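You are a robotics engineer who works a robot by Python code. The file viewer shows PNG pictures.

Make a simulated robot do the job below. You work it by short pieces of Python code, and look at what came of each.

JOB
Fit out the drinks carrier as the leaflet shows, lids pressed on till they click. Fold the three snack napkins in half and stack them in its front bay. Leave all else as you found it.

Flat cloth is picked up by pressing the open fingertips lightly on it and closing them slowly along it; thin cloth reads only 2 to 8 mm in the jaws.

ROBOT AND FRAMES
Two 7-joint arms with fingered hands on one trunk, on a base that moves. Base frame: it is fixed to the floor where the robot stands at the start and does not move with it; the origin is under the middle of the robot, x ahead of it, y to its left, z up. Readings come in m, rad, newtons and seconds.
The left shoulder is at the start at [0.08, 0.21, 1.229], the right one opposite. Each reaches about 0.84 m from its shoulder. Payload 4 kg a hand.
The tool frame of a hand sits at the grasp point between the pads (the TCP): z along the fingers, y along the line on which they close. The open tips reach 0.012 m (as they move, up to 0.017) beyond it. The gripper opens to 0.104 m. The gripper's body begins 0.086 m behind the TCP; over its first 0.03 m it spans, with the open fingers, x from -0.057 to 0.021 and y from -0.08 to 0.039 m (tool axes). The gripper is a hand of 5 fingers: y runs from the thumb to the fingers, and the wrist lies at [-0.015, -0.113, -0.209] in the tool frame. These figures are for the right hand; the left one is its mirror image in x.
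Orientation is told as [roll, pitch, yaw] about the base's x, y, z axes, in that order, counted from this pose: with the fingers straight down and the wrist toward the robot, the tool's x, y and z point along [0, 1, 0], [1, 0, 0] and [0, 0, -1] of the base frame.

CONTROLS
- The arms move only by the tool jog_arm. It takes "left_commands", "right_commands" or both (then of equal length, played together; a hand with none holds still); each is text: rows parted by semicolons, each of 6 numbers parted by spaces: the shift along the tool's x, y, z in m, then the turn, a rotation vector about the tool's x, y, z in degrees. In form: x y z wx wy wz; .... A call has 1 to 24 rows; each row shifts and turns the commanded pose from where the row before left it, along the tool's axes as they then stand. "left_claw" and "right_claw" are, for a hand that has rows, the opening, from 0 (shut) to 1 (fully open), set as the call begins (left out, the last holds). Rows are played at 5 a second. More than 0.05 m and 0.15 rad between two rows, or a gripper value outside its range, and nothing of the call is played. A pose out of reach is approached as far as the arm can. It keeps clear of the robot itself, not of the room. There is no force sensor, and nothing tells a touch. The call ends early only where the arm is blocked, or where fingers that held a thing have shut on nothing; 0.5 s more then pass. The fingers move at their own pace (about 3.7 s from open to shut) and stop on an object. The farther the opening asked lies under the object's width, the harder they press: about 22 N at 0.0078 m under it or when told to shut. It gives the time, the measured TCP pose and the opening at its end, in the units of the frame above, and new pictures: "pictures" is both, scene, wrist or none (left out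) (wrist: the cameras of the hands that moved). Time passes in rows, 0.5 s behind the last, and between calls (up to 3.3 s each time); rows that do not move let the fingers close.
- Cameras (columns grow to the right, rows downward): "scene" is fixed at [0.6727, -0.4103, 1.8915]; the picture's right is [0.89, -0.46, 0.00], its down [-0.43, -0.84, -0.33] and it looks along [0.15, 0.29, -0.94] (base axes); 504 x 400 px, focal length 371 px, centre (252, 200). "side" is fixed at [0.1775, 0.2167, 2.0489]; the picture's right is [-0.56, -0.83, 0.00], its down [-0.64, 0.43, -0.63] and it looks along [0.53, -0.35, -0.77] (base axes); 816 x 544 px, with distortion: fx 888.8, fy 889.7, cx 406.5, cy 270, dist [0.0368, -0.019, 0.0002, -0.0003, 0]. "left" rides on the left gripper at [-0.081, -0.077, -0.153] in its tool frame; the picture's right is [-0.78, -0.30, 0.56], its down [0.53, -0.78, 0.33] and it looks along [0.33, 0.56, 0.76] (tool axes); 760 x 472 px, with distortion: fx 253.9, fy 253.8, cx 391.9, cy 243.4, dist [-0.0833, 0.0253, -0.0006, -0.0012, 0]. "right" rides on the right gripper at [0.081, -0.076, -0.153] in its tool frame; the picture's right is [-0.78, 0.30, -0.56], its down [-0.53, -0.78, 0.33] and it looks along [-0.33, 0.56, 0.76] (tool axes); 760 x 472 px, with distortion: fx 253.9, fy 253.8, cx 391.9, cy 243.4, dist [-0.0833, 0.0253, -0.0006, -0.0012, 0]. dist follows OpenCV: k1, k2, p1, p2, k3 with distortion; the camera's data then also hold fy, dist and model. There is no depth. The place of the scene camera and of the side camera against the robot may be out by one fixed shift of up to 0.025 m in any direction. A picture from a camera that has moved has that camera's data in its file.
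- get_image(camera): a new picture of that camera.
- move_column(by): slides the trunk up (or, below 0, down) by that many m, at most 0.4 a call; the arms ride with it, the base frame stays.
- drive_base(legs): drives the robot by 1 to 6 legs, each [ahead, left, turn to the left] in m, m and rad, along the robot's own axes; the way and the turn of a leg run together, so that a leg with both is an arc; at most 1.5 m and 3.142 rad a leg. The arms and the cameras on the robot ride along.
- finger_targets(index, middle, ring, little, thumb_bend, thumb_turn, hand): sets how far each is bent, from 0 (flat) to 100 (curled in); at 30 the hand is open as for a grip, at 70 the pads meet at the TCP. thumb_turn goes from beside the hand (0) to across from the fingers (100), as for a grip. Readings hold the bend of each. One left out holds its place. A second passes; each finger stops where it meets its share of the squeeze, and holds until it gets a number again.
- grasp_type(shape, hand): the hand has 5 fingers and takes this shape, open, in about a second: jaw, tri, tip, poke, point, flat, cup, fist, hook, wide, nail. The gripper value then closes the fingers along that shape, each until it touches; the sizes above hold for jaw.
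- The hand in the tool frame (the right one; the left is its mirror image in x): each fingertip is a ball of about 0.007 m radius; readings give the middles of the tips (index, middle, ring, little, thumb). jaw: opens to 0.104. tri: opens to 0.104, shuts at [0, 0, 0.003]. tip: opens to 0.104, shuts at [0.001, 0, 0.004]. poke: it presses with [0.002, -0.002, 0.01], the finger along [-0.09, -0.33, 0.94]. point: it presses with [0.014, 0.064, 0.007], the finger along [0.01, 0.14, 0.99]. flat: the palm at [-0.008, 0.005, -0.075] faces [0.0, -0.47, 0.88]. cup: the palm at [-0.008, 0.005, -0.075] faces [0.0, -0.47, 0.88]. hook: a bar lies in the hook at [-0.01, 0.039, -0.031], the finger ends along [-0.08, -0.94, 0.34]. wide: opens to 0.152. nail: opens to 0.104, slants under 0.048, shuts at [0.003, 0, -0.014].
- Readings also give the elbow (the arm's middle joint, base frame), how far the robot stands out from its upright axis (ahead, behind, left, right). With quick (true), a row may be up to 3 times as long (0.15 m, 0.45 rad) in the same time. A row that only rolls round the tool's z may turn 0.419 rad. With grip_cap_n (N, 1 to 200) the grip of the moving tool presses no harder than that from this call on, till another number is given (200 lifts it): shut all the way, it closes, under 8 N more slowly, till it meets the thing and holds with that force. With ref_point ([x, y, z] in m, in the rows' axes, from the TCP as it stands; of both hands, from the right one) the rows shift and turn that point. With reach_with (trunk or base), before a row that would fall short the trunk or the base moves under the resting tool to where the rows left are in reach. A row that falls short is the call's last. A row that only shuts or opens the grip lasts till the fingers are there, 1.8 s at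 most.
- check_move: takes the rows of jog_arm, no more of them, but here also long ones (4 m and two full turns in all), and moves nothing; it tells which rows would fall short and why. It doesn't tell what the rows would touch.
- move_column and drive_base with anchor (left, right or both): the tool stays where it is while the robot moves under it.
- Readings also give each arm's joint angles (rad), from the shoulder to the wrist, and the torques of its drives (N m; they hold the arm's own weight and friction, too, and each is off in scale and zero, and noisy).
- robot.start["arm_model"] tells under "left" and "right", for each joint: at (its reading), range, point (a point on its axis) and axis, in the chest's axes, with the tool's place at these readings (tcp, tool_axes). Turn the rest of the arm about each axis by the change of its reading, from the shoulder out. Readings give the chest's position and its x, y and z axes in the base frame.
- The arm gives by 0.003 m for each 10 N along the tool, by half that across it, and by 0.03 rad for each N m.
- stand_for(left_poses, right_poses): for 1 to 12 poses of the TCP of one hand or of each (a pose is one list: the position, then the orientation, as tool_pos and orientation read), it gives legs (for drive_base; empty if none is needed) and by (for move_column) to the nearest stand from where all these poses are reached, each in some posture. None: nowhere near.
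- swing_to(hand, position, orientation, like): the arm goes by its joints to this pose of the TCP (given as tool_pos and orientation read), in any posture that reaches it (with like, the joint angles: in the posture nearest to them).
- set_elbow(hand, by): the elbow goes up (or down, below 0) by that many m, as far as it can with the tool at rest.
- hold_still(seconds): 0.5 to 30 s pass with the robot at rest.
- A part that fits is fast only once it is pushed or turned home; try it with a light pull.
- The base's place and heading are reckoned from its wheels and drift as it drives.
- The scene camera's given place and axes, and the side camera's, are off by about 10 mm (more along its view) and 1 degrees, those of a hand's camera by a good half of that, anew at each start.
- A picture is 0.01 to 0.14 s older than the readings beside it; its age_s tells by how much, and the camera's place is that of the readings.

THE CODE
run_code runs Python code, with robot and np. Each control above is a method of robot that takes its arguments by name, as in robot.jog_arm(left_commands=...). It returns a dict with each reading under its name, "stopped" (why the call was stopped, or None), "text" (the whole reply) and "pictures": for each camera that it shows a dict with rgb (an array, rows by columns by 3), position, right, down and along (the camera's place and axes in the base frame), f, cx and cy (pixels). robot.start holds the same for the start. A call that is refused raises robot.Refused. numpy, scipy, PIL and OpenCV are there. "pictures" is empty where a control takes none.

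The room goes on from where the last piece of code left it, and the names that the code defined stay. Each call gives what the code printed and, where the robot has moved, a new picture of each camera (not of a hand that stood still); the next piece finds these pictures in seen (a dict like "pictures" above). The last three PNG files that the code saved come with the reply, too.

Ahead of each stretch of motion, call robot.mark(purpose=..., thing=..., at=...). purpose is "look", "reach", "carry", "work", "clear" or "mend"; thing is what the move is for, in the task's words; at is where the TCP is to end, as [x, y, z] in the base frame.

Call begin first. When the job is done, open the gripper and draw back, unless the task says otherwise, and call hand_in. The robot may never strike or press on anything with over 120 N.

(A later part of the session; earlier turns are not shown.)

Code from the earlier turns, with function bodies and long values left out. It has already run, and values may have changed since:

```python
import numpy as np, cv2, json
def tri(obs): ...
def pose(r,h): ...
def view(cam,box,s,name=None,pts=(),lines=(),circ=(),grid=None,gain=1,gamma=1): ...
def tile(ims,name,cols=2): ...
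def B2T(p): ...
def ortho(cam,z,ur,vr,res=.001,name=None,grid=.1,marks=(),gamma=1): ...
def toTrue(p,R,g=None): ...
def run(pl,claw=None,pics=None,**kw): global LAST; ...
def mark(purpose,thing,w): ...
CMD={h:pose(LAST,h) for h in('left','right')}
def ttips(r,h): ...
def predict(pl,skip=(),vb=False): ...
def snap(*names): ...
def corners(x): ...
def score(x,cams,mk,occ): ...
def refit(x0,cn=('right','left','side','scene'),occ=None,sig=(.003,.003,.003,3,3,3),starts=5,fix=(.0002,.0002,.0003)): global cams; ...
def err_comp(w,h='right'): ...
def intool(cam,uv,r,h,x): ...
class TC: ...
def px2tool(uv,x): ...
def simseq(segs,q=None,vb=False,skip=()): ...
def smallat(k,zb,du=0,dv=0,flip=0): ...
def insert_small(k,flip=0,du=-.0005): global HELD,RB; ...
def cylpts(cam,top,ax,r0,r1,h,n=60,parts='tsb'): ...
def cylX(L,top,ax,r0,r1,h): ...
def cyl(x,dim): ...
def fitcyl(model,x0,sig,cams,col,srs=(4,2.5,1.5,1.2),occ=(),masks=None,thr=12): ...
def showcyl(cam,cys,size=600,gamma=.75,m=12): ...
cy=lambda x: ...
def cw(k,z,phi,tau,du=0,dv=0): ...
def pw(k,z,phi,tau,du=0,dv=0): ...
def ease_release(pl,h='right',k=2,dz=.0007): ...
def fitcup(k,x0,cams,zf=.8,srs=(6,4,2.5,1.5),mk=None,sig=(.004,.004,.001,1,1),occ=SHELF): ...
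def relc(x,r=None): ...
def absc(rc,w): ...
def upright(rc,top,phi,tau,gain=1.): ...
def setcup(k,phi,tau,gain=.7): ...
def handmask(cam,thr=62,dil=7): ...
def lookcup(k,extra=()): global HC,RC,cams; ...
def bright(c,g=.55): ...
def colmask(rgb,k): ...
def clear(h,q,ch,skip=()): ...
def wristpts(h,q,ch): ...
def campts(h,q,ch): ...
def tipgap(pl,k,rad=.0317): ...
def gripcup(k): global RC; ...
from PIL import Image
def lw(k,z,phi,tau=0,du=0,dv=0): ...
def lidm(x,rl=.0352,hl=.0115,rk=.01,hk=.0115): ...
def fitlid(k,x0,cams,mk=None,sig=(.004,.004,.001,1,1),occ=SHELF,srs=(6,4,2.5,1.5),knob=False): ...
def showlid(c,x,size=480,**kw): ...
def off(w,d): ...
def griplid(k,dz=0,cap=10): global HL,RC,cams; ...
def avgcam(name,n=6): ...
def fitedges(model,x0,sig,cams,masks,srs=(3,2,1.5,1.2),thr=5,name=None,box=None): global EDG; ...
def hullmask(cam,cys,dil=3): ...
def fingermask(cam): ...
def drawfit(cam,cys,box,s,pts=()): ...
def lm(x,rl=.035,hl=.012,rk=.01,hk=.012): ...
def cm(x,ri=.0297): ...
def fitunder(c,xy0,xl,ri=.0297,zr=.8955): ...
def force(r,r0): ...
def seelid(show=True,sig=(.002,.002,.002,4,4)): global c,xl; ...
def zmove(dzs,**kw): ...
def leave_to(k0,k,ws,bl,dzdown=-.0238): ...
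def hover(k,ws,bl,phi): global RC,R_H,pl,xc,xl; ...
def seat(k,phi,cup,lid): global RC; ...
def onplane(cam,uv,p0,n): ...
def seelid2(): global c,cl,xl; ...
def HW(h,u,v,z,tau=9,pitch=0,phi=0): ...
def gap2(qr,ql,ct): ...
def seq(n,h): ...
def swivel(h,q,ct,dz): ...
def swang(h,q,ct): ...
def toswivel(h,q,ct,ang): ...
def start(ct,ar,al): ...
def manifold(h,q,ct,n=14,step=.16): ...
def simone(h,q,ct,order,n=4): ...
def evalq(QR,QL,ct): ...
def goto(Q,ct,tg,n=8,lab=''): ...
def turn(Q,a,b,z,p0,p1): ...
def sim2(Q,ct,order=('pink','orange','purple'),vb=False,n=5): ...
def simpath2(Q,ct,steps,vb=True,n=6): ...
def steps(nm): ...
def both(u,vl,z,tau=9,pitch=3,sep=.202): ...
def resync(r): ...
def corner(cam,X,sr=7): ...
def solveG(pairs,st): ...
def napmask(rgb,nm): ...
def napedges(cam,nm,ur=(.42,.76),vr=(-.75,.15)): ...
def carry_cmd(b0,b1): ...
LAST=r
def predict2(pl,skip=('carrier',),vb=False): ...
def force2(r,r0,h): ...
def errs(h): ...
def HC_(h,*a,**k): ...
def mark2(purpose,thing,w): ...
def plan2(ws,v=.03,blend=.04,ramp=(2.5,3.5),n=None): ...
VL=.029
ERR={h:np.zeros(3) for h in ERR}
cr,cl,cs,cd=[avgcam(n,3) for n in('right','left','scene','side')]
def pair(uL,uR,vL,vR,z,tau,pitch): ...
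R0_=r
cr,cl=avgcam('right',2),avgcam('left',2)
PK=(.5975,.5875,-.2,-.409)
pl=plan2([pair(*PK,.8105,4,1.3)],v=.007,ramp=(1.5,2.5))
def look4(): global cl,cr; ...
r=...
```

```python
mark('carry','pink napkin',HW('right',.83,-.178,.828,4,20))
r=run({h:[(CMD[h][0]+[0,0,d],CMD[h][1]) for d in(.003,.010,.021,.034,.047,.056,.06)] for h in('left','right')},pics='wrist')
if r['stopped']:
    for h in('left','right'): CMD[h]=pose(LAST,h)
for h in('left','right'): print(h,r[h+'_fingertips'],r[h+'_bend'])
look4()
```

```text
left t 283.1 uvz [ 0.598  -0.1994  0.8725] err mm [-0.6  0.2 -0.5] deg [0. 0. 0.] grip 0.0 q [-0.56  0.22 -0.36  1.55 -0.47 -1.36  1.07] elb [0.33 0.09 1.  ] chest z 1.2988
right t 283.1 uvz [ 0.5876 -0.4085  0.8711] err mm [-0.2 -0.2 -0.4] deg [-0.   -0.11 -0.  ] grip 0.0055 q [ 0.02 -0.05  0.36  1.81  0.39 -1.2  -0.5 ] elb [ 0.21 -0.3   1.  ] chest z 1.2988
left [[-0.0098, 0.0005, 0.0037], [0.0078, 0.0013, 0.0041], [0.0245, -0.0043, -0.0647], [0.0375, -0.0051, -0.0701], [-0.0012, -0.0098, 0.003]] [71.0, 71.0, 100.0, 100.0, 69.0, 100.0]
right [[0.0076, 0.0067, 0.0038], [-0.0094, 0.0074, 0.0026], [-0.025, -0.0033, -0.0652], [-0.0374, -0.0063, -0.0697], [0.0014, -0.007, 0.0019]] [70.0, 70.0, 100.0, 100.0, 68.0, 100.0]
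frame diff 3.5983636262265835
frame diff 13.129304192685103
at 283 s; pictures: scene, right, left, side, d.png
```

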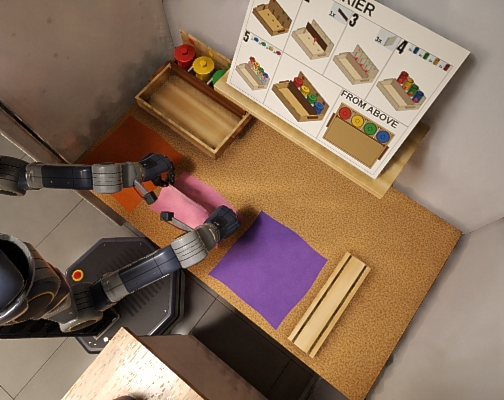

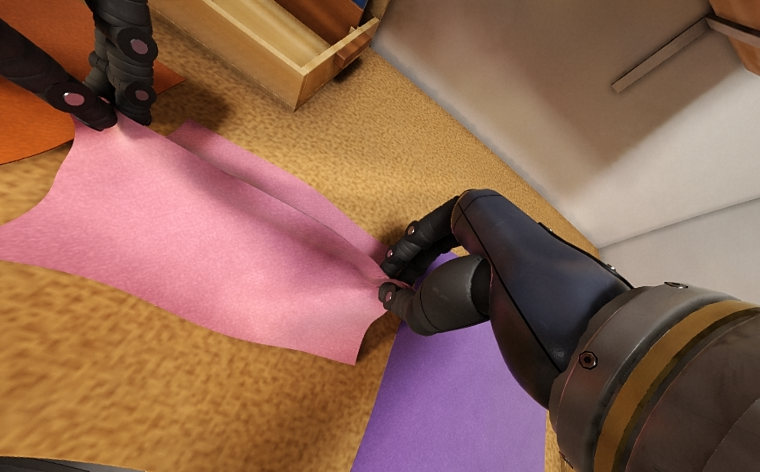

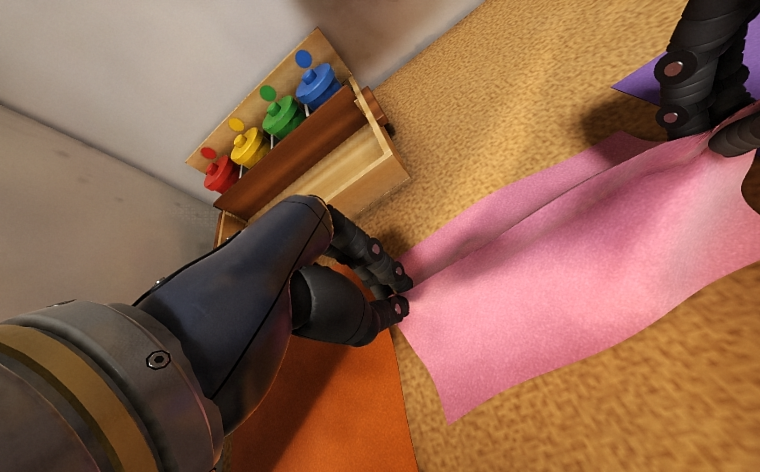

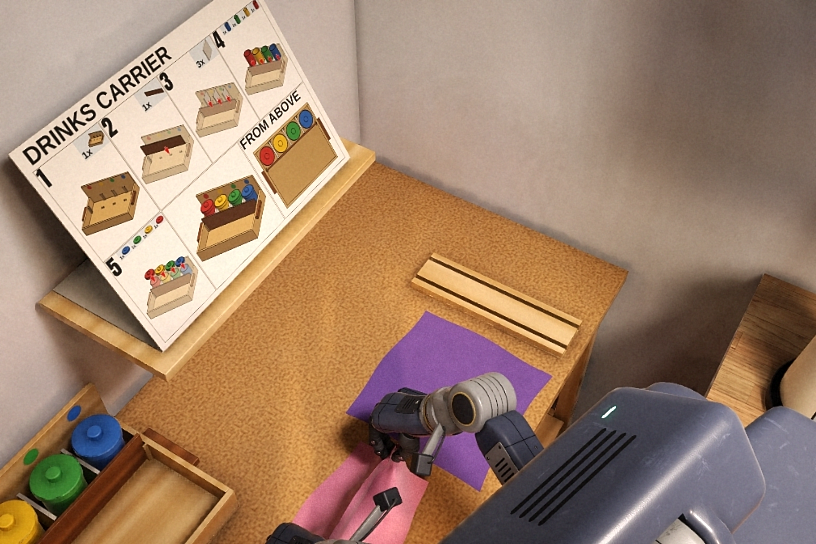

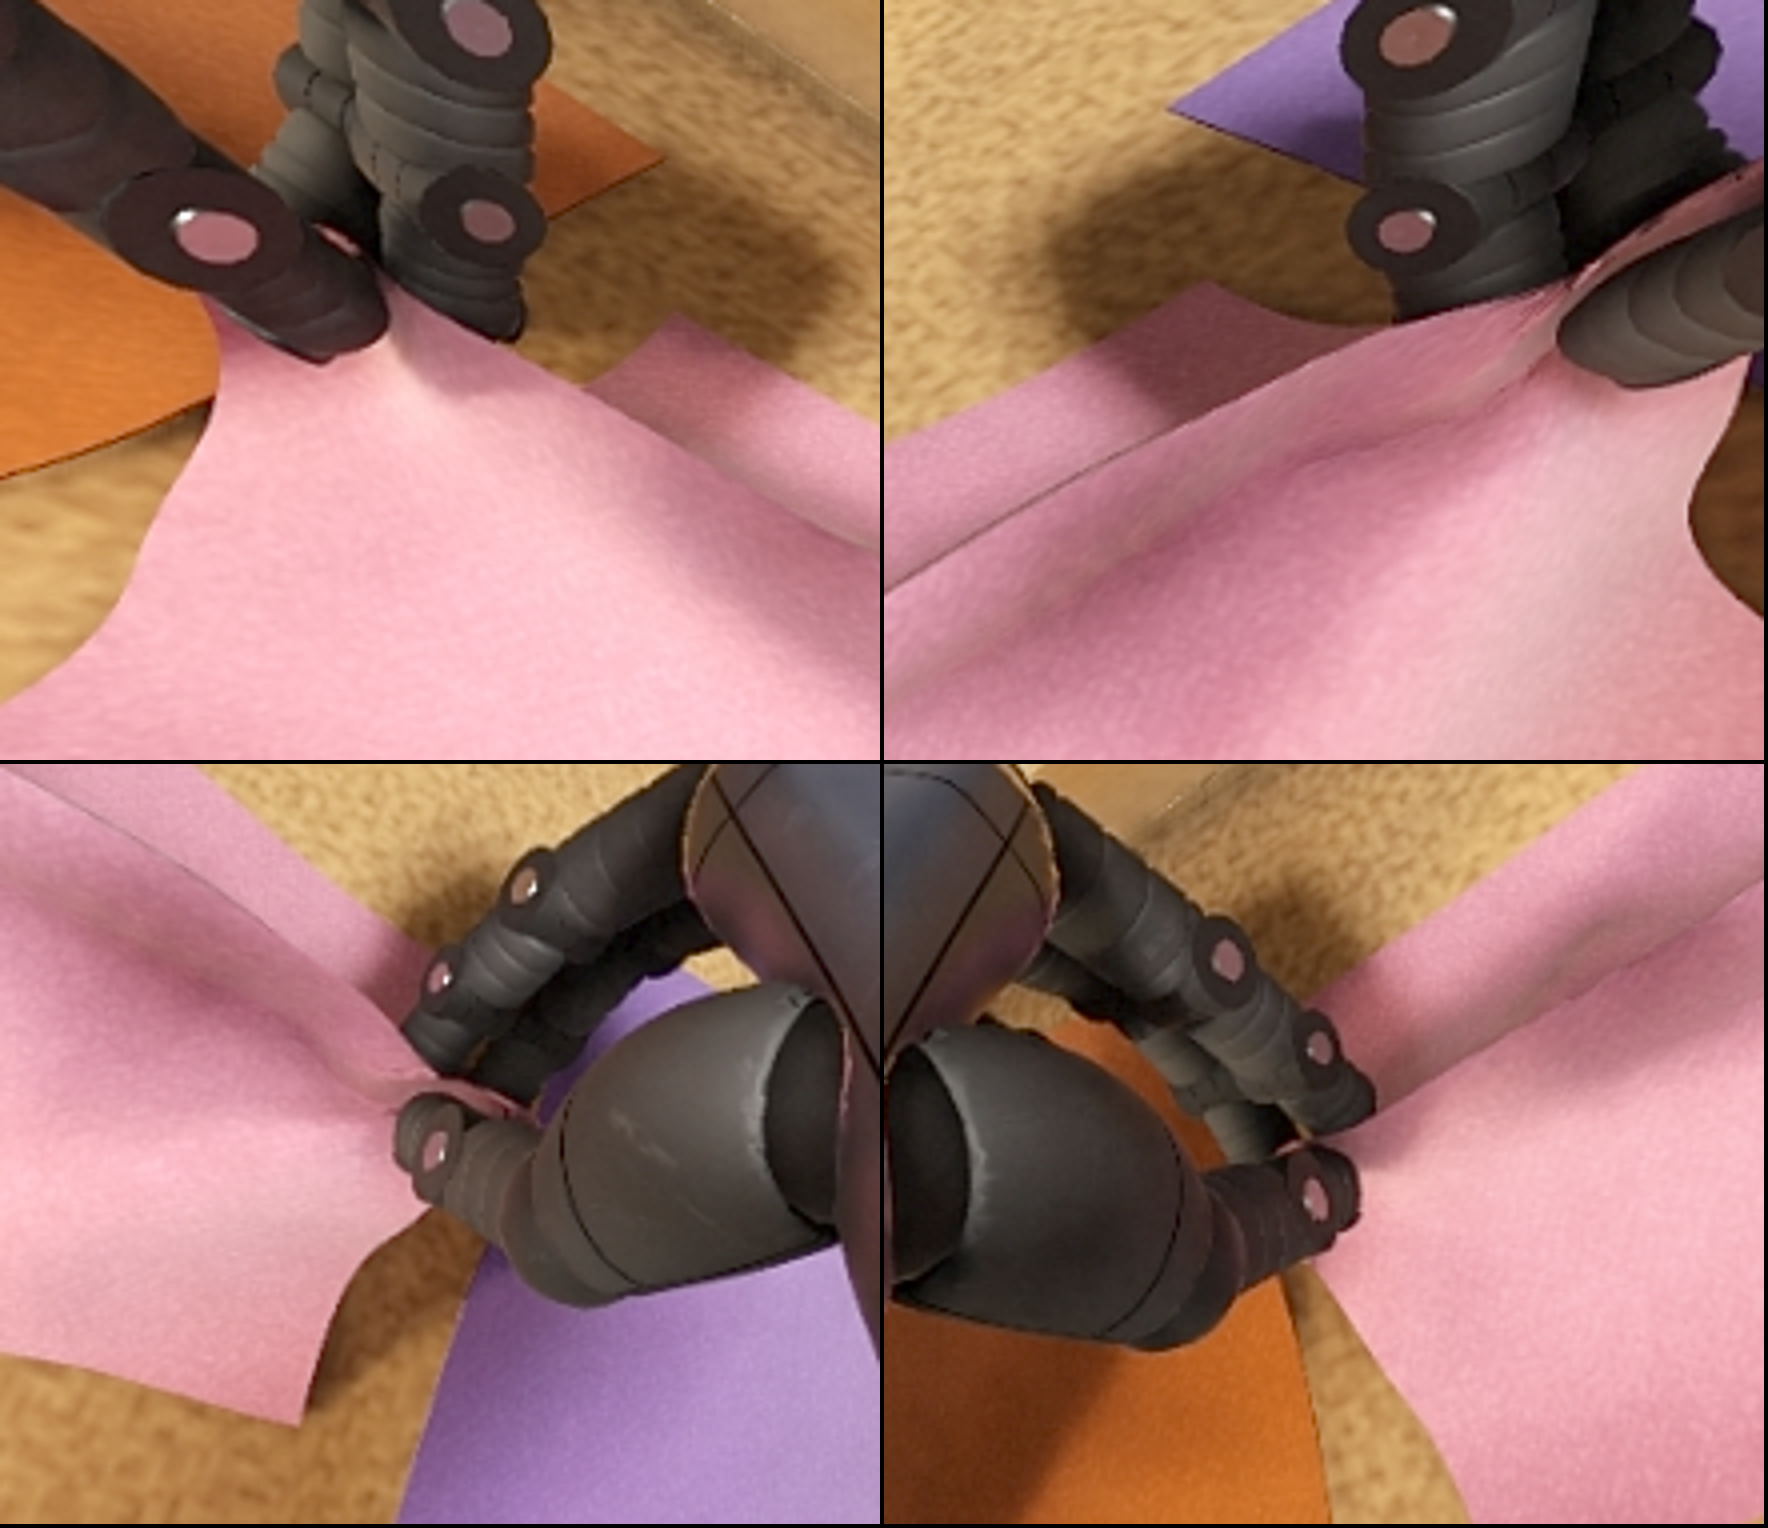

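```python
cs,cd=avgcam('scene',2),avgcam('side',2)
tile([ortho(c_,.801,(.44,.76),(-.48,-.13),res=.0007,grid=.05) for c_ in (cr,cl,cs)],'c.png',cols=3)
for nm,obs in (('nearL',[(cl,(449,423.5))]),('nearR',[(cr,(355,365))]),('farL',[(cr,(190,118))]),('farR',[(cl,(621.5,130.5))])):
    print(nm,np.round(B2T(obs[0][0].onz(np.array(obs[0][1],float),.801).reshape(-1)),4))
```

```text
frame diff 0.8182754629629629
frame diff 2.4470801494617453
nearL [ 0.5071 -0.1815  0.801 ]
nearR [ 0.5348 -0.428   0.801 ]
farL [ 0.6692 -0.1833  0.801 ]
farR [ 0.6621 -0.4318  0.801 ]
at 283 s; pictures: c.png
```

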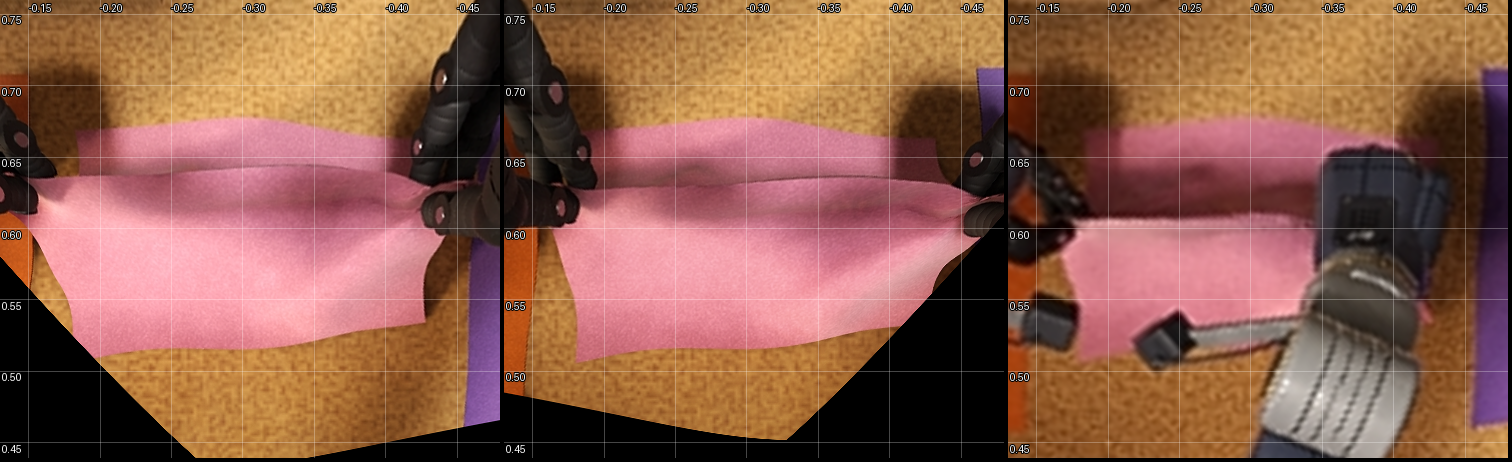

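```python
for h in ERR: ERR[h]=errs(h)
SEP=.2092
def nb(u,vl,z,pitch,tau=5): return pair(u+.0045,u,vl,vl-SEP,z,tau,pitch)
pl=plan2([pair(.602,.594,-.1994,-.4085,.95,4.5,3),nb(.69,VL+.003,.955,10)],v=.03,blend=.04); predict2(pl)
r=run({h:pl[h][:4] for h in pl},pics='wrist') if False else run(pl,pics='wrist')
if r['stopped']:
    for h in('left','right'): CMD[h]=pose(LAST,h)
for h in('left','right'): print(h,r[h+'_fingertips'],r[h+'_bend'])
look4()
```

```text
left rows 14 dmax 0.399 q [-0.05  0.06 -0.    1.94 -0.07 -1.17  0.2 ] elb [0.29 0.11 1.  ] (0.047, 'elbow', 'cab', 5)
right rows 14 dmax 0.355 q [-0.43  0.23 -0.01  1.75 -0.2  -1.18  0.37] elb [ 0.29 -0.3   1.  ] (0.051, 'elbow', 'counter', 6)
ikerr 0.0 gap (0.01, 'cam', 'cam', 0) cams 0.017
left t 287.1 uvz [0.6943 0.0322 0.9546] err mm [-0.8  0.4 -0.9] deg [-0.02  0.16 -0.16] grip 0.0 q [-0.06  0.04  0.01  1.95 -0.06 -1.17  0.2 ] elb [0.28 0.11 1.  ] chest z 1.2988
right t 287.1 uvz [ 0.6897 -0.1773  0.9552] err mm [-0.5 -0.3 -0.2] deg [ 0.13 -0.24  0.08] grip 0.0055 q [-0.42  0.22 -0.03  1.76 -0.2  -1.18  0.38] elb [ 0.29 -0.29  1.  ] chest z 1.2988
left [[-0.0098, 0.0005, 0.0037], [0.0078, 0.0013, 0.0041], [0.0245, -0.0043, -0.0647], [0.0375, -0.0051, -0.0701], [-0.0012, -0.0098, 0.003]] [71.0, 71.0, 100.0, 100.0, 69.0, 100.0]
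right [[0.0076, 0.0067, 0.0038], [-0.0094, 0.0074, 0.0026], [-0.025, -0.0033, -0.0652], [-0.0374, -0.0063, -0.0697], [0.0014, -0.007, 0.0019]] [70.0, 70.0, 100.0, 100.0, 68.0, 100.0]
frame diff 3.30134087867975
frame diff 5.032090023788284
at 287 s; pictures: scene, right, left, side, d.png
```

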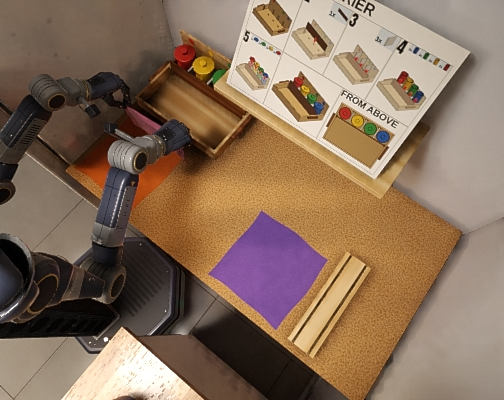

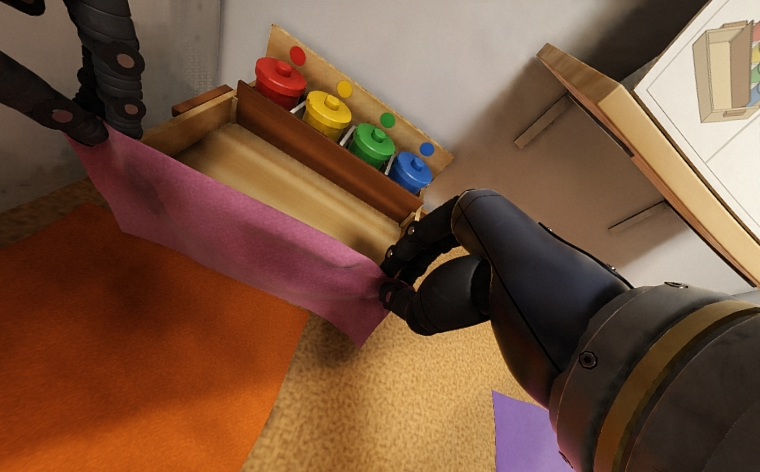

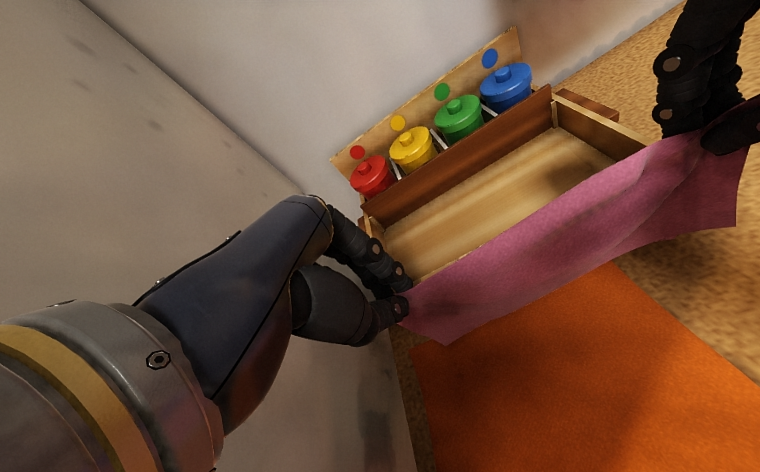

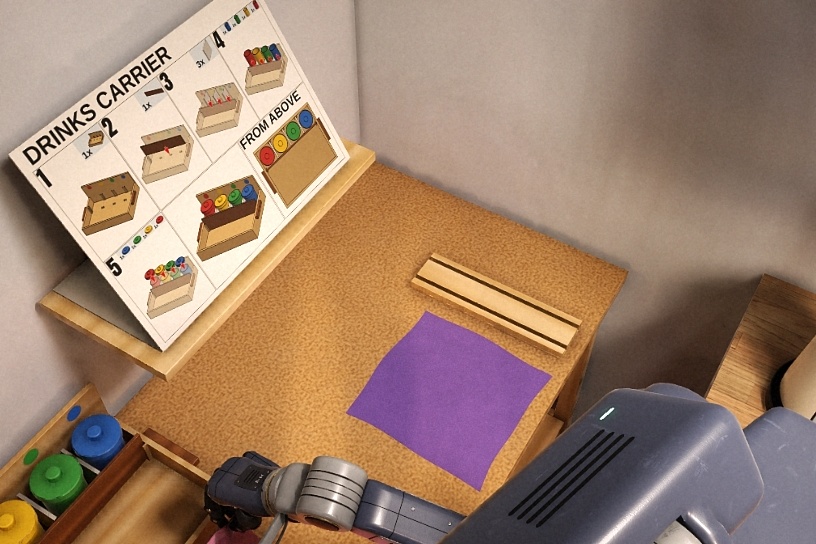

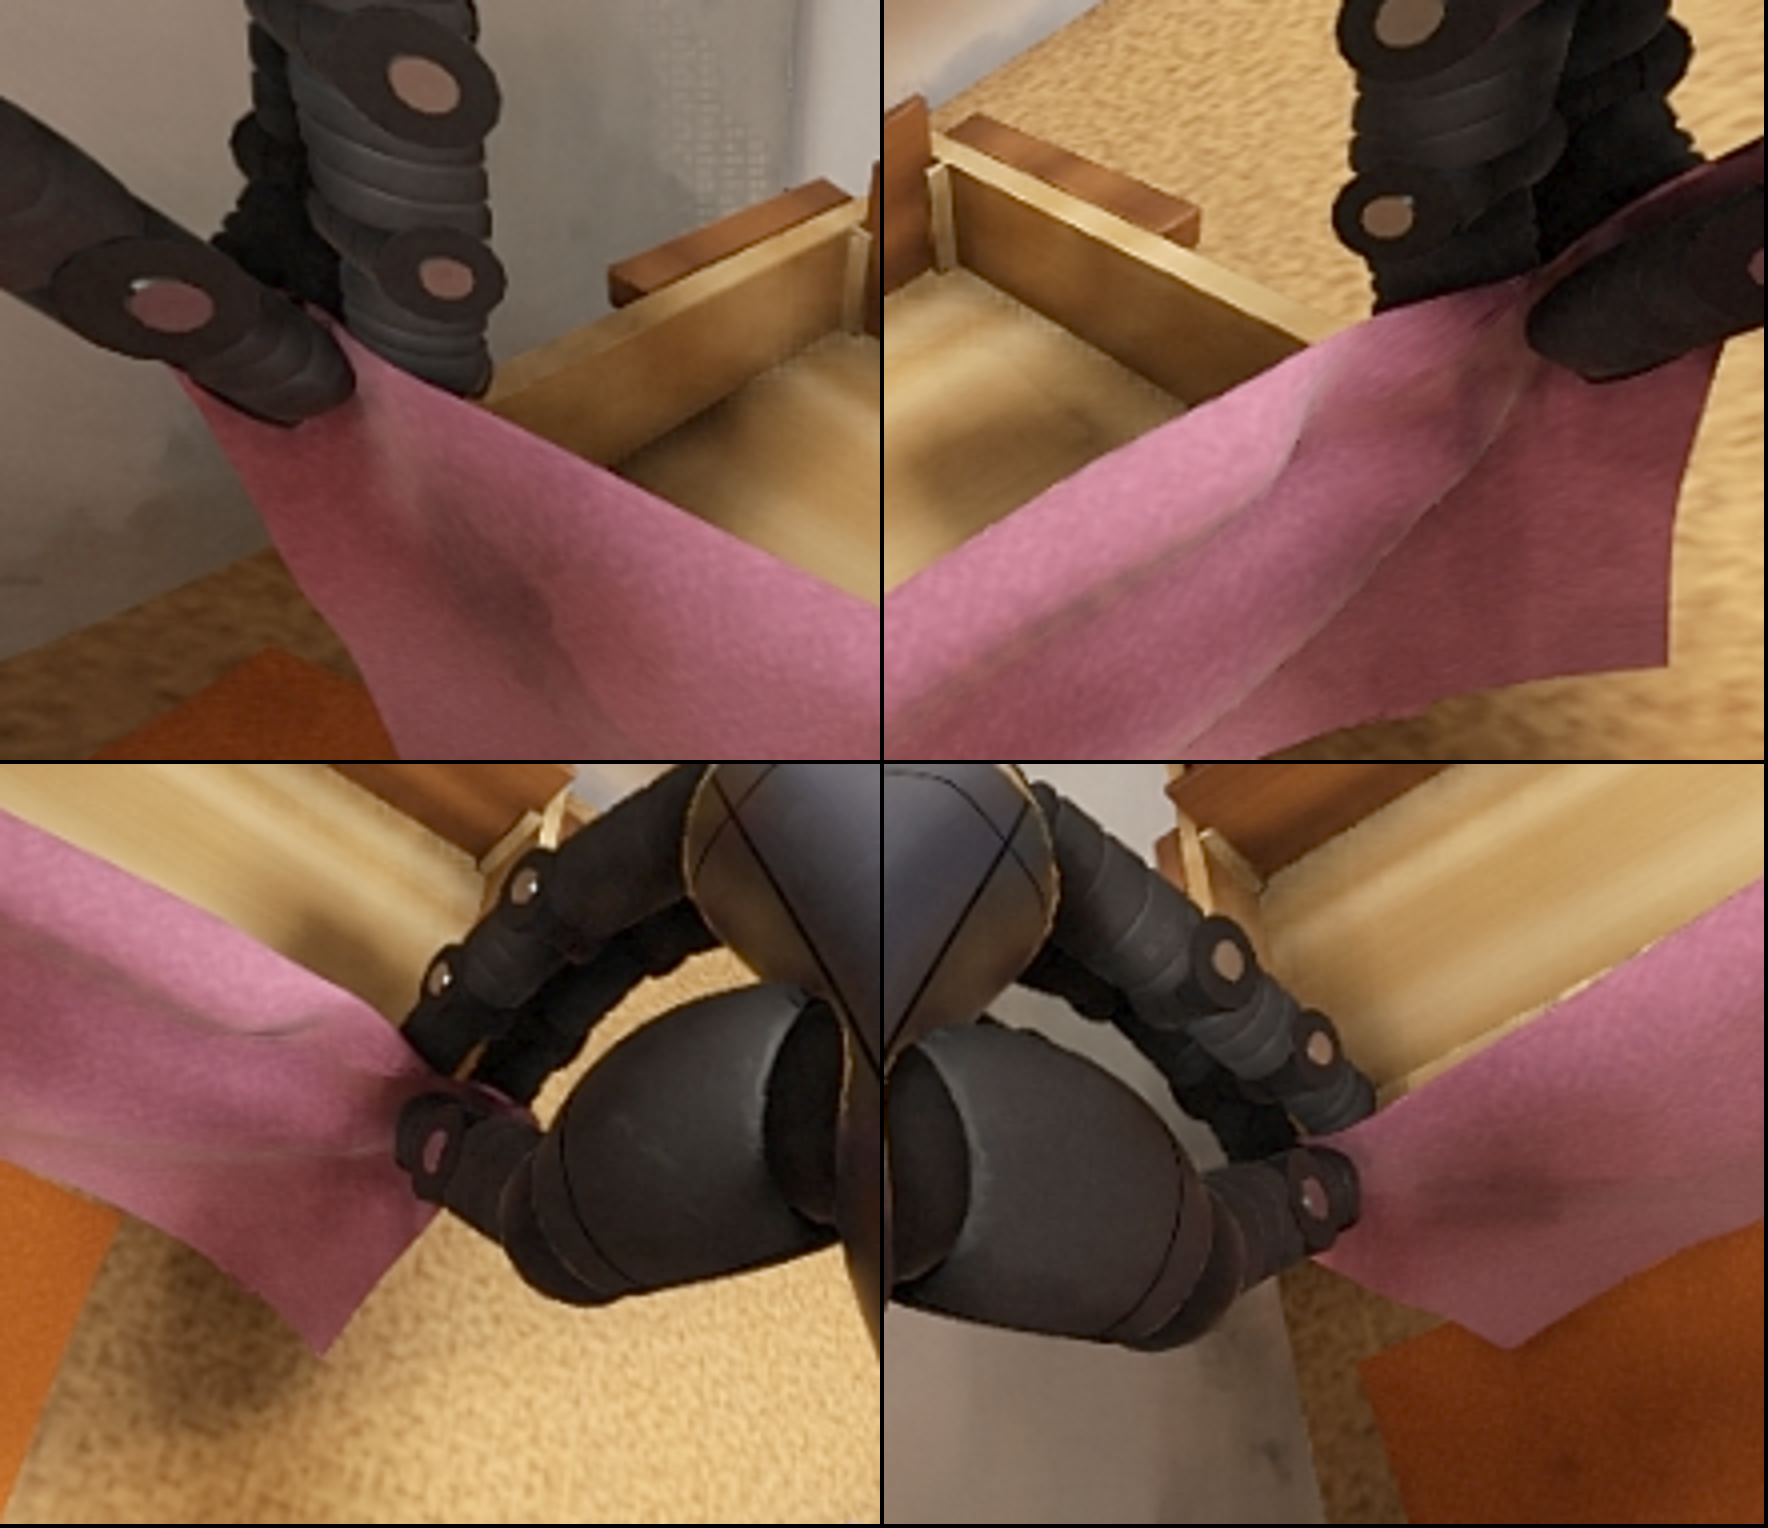

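```python
for obs in ([(cr,(122,231)),(cl,(446,346))],[(cr,(360.6,348.3)),(cl,(736,226.6))]):
    X=tri(obs); print(np.round(B2T(X[0]),4),X[1:])
for h in('left','right'): print(h,np.round(B2T(ttips(LAST,h))[[0,1,4]],4).tolist())
cs,cd=avgcam('scene',3),avgcam('side',3)
tile([view(cs,(105,85,215,175),8,gamma=.7,grid=10),view(cr,(50,100,410,360),2.8,gamma=.7,grid=20)],'d.png',cols=2)
```

```text
[0.6887 0.0426 0.8256] (array([-0.3,  0.4, -0.2, -0.6]),)
[ 0.6691 -0.2018  0.8609] (array([-0.6,  1. , -0.2, -0.8]),)
left [[0.6953, 0.0222, 0.9519], [0.6963, 0.0397, 0.9501], [0.6851, 0.0307, 0.9501]]
right [[0.6969, -0.1695, 0.9533], [0.6975, -0.1865, 0.9531], [0.6831, -0.1756, 0.9522]]
frame diff 0.8194642857142858
frame diff 2.44851664624183
at 287 s; pictures: none, as the robot has not moved
```

```python
tile([view(cs,(105,85,215,175),7.5,gamma=.7,grid=10),view(cr,(50,100,410,360),2.6,gamma=.7,grid=20)],'e.png',cols=2)
print(Image.open('e.png').size)
```

```text
(1880, 680)
at 287 s; pictures: e.png
```

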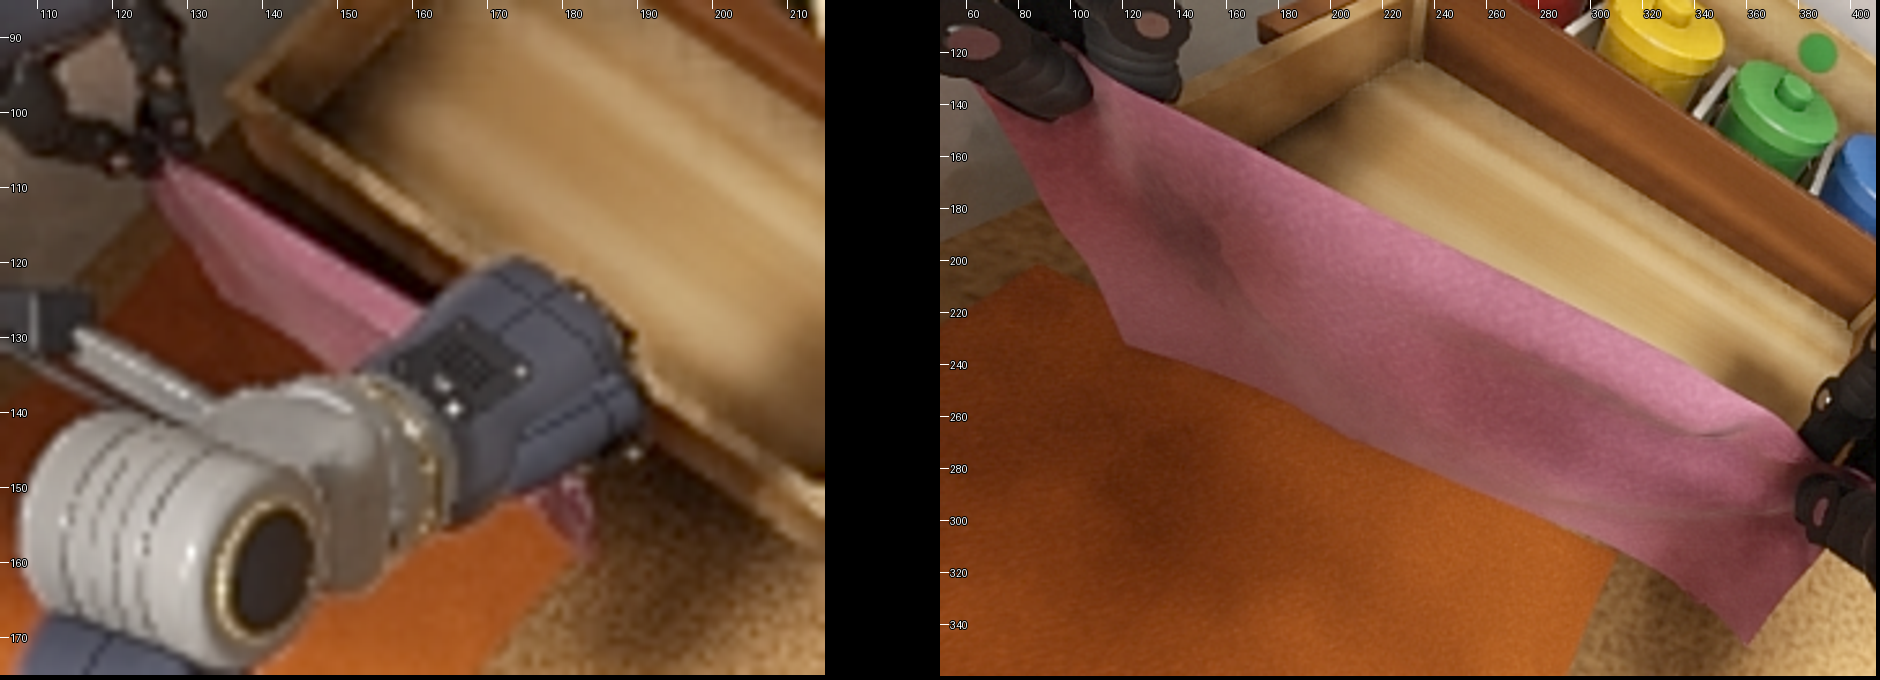

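```python
def lay(u,z,pitch,du=0,dz=0,vl=.042,tau=6):
    return {'left':HW('left',u+.004,vl,z,tau,pitch),'right':HW('right',u+du,vl-SEP,z+dz,tau,pitch)}
pl=plan2([lay(.745,.982,17,0,-.006),lay(.80,.982,22,0,-.012),lay(.90,.948,26,.004,-.015)],v=.022,blend=.03,ramp=(2.5,4)); predict2(pl,skip=())
r=run(pl,pics='wrist')
if r['stopped']:
    for h in('left','right'): CMD[h]=pose(LAST,h)
for h in('left','right'): print(h,r[h+'_fingertips'],r[h+'_bend'])
cr,cl=avgcam('right',2),avgcam('left',2)
tile([view(cr,(20,60,460,400),2.1,gamma=.65,grid=20),view(cl,(320,60,760,400),2.1,gamma=.65,grid=20)],'e.png',cols=2)
```

```text
left rows 14 dmax 0.475 q [-0.    0.51  0.04  1.19 -0.05 -0.59  0.15] elb [0.42 0.09 1.03] (0.026, 'elbow', 'cab', 7)
right rows 14 dmax 0.533 q [-0.35  0.71  0.01  0.83 -0.37 -0.47  0.53] elb [ 0.42 -0.27  1.06] (0.043, 'palm', 'shelf', 8)
ikerr 0.0 gap (0.012, 'cam', 'cam', 11) cams 0.018
left t 290.7 uvz [0.9044 0.043  0.9477] err mm [-0.2  1.2 -0.8] deg [-0.14  0.06 -0.03] grip 0.0 q [ 0.    0.5   0.04  1.21 -0.04 -0.6   0.14] elb [0.41 0.09 1.02] chest z 1.2988
right t 290.7 uvz [ 0.9044 -0.1673  0.9339] err mm [ 0.1 -0.3  0.5] deg [-0.09 -0.33  0.23] grip 0.0055 q [-0.35  0.7   0.    0.86 -0.37 -0.48  0.53] elb [ 0.41 -0.27  1.06] chest z 1.2988
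left [[-0.0098, 0.0005, 0.0037], [0.0078, 0.0013, 0.0041], [0.0245, -0.0043, -0.0647], [0.0375, -0.0051, -0.0701], [-0.0012, -0.0098, 0.003]] [71.0, 71.0, 100.0, 100.0, 69.0, 100.0]
right [[0.0076, 0.0067, 0.0038], [-0.0094, 0.0074, 0.0026], [-0.025, -0.0033, -0.0652], [-0.0374, -0.0063, -0.0697], [0.0014, -0.007, 0.0019]] [70.0, 70.0, 100.0, 100.0, 68.0, 100.0]
frame diff 10.22554731638418
frame diff 6.31867844930122
at 291 s; pictures: scene, right, left, side, e.png
```

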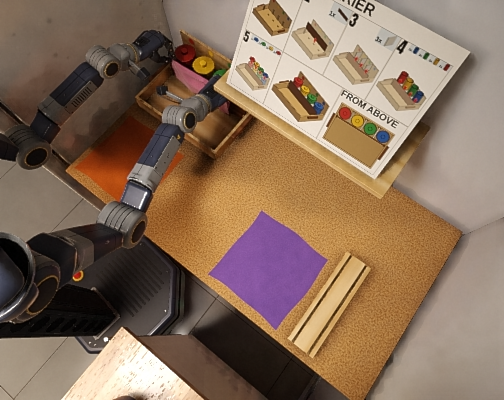

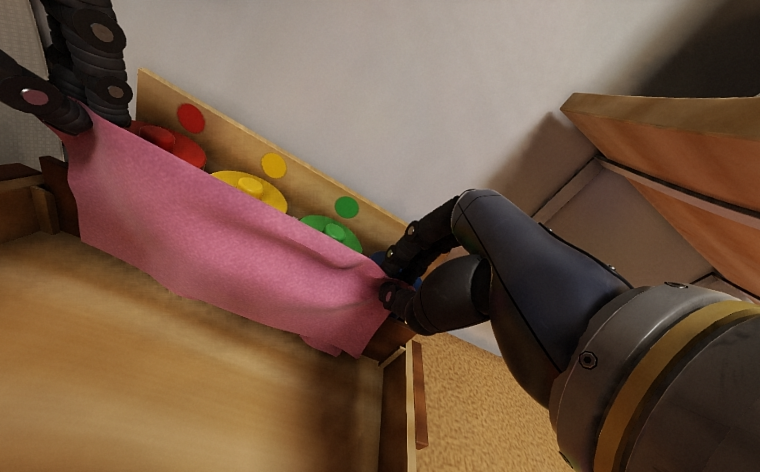

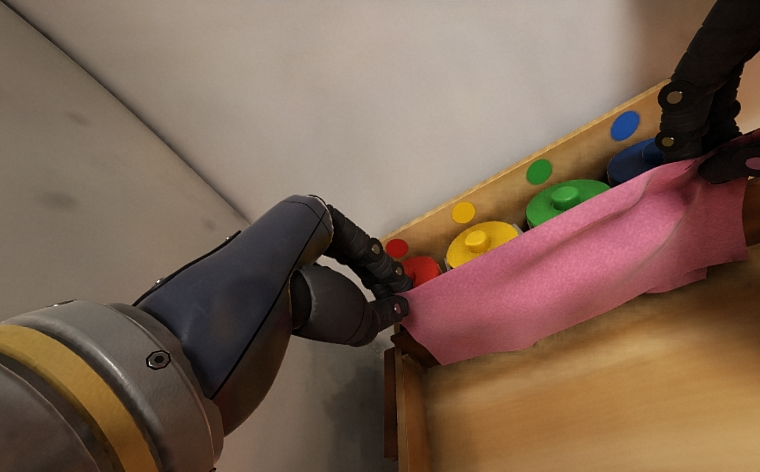

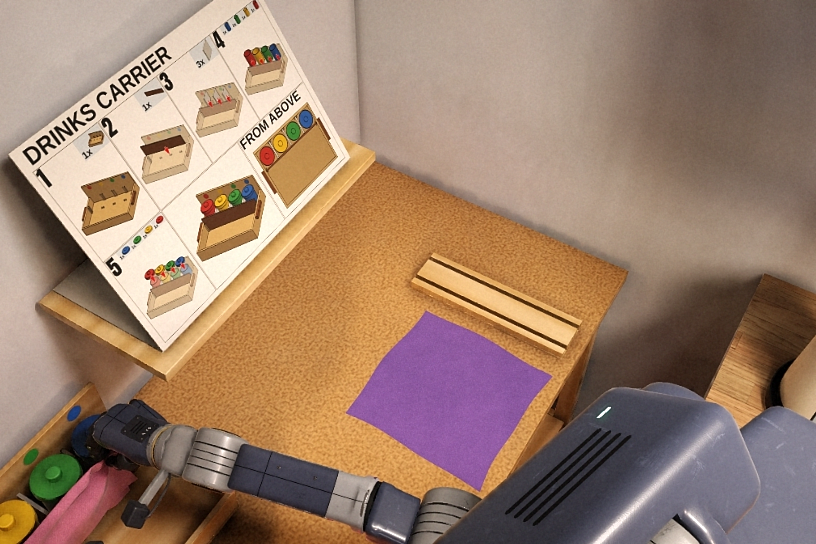

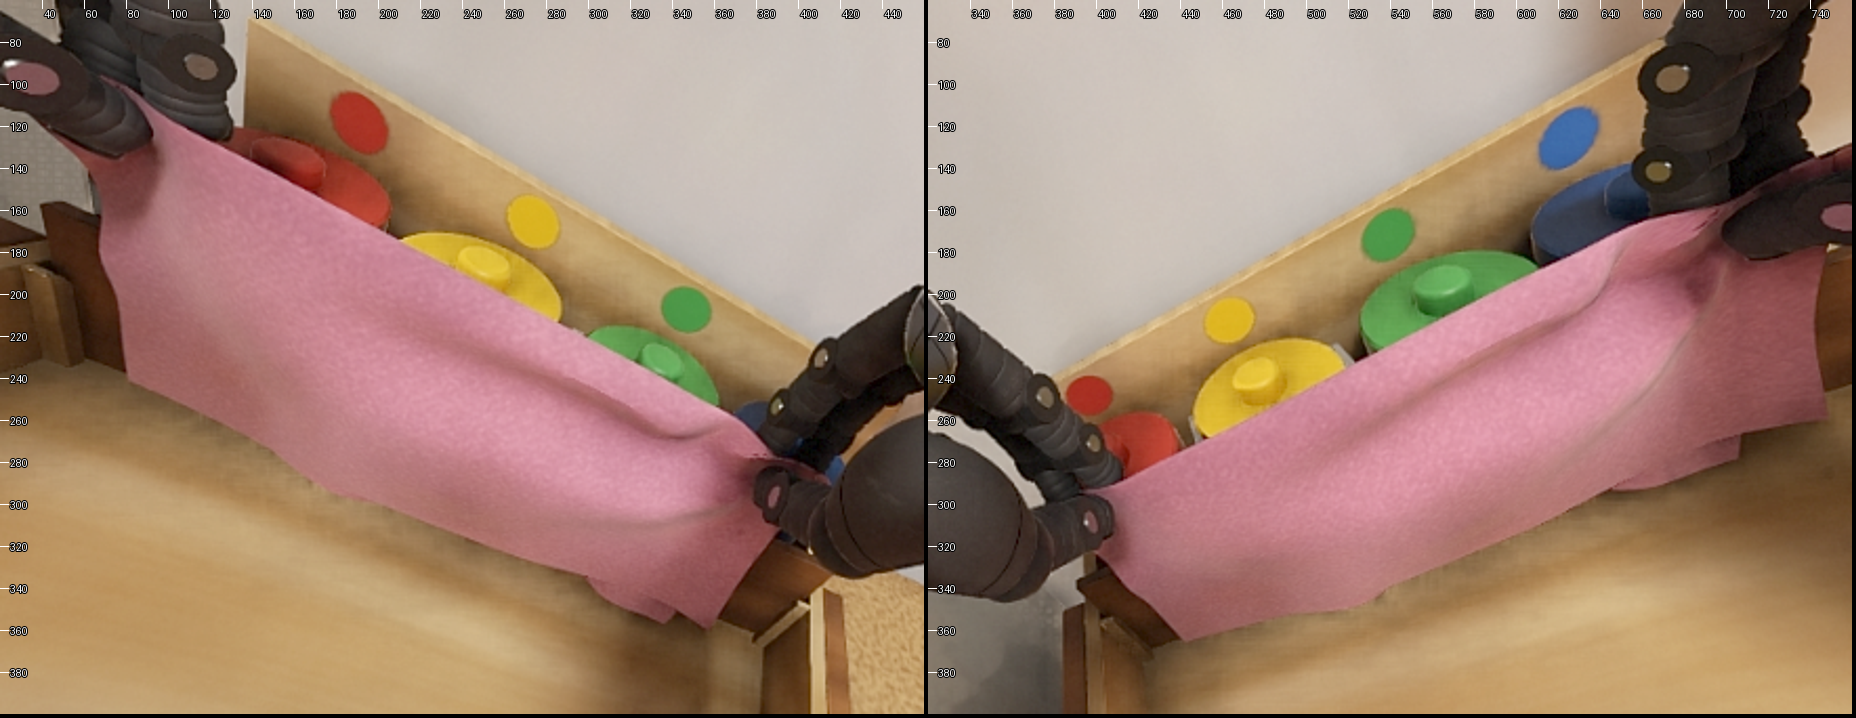

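```python
for nm,obs in (('nearL',[(cr,(81,241.5)),(cl,(443,365))]),('nearR',[(cr,(358,359.5)),(cl,(748.5,259.3))]),('farR',[(cr,(336.5,357)),(cl,(706,278.5))]),('mid',[(cr,(170,290)),(cl,(527,348))])):
    X=tri(obs); print(nm,np.round(B2T(X[0]),4),X[1:])
p,R=toTrue(*pose(LAST,'right'))
for uv in [(387.5,297),(381,304),(391,312),(404,319),(411,329),(425,335),(450,329),(488,317)]:
    print(uv,[np.round(R.T@(onplane(cr,uv,p+R[:,0]*xt,R[:,0])-p),4)[1:] for xt in(0,.005,.01)])
```

```text
nearL [0.9164 0.0604 0.8171] (array([ 0.1, -0.2,  0. ,  0.4]),)
nearR [ 0.9011 -0.1916  0.8323] (array([-0.4,  0.5, -0.1, -0.5]),)
farR [ 0.9085 -0.1764  0.8119] (array([-0.3,  0.4, -0.1, -0.4]),)
mid [ 0.8888 -0.0247  0.8434] (array([-0.1,  0.1, -0. , -0.2]),)
(387.5, 297) [array([-0.0101,  0.0037]), array([-0.0145, -0.006 ]), array([-0.0189, -0.0157])]
(381, 304) [array([-0.0149,  0.01  ]), array([-0.019 , -0.0001]), array([-0.0231, -0.0101])]
(391, 312) [array([-0.024 , -0.0086]), array([-0.0275, -0.0176]), array([-0.0311, -0.0265])]
(404, 319) [array([-0.031 , -0.0269]), array([-0.0342, -0.0348]), array([-0.0373, -0.0426])]
(411, 329) [array([-0.0382, -0.037 ]), array([-0.0409, -0.0442]), array([-0.0436, -0.0515])]
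(425, 335) [array([-0.0425, -0.0507]), array([-0.045 , -0.0571]), array([-0.0474, -0.0635])]
(450, 329) [array([-0.0406, -0.068 ]), array([-0.0431, -0.0734]), array([-0.0457, -0.0787])]
(488, 317) [array([-0.0371, -0.089 ]), array([-0.0398, -0.0931]), array([-0.0426, -0.0972])]
at 291 s; pictures: none, as the robot has not moved
```

```python
def lay2(uL,zL,uR,zR,pitch=26,vl=.042,tau=6): return {'left':HW('left',uL,vl,zL,tau,pitch),'right':HW('right',uR,vl-SEP,zR,tau,pitch)}
pl=plan2([lay2(.904,.936,.905,.928),lay2(.872,.917,.872,.911),lay2(.811,.849,.809,.846)],v=.013,blend=.008,ramp=(2,3)); predict2(pl,skip=())
r=run(pl,pics='wrist')
if r['stopped']:
    for h in('left','right'): CMD[h]=pose(LAST,h)
def look2():
    global cr,cl
    cr,cl=avgcam('right',2),avgcam('left',2)
    tile([view(cr,(20,60,460,400),2.1,gamma=.65,grid=20),view(cl,(320,60,760,400),2.1,gamma=.65,grid=20)],'e.png',cols=2)
look2()
```

```text
left rows 14 dmax 0.477 q [-0.05  0.17  0.06  1.29 -0.13 -0.36  0.25] elb [0.32 0.1  1.  ] (0.026, 'elbow', 'cab', 4)
right rows 14 dmax 0.533 q [-0.46  0.37  0.08  1.04 -0.61 -0.37  0.78] elb [ 0.33 -0.28  1.01] (0.034, 'palm', 'carrier', 13)
ikerr 0.0 gap (0.011, 'cam', 'cam', 1) cams 0.015
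left t 297.4 uvz [0.8118 0.0421 0.8485] err mm [ 0.2  0.3 -1. ] deg [-0.14  0.06 -0.03] grip 0.0 q [-0.05  0.16  0.06  1.3  -0.12 -0.35  0.24] elb [0.32 0.1  1.  ] chest z 1.2988
right t 297.4 uvz [ 0.8097 -0.1676  0.8467] err mm [ 0.5 -0.6  0.3] deg [-0.09 -0.33  0.11] grip 0.0055 q [-0.46  0.36  0.08  1.05 -0.62 -0.37  0.78] elb [ 0.32 -0.28  1.01] chest z 1.2988
frame diff 5.537057686589355
frame diff 7.897656482307464
at 298 s; pictures: scene, right, left, side, e.png
```

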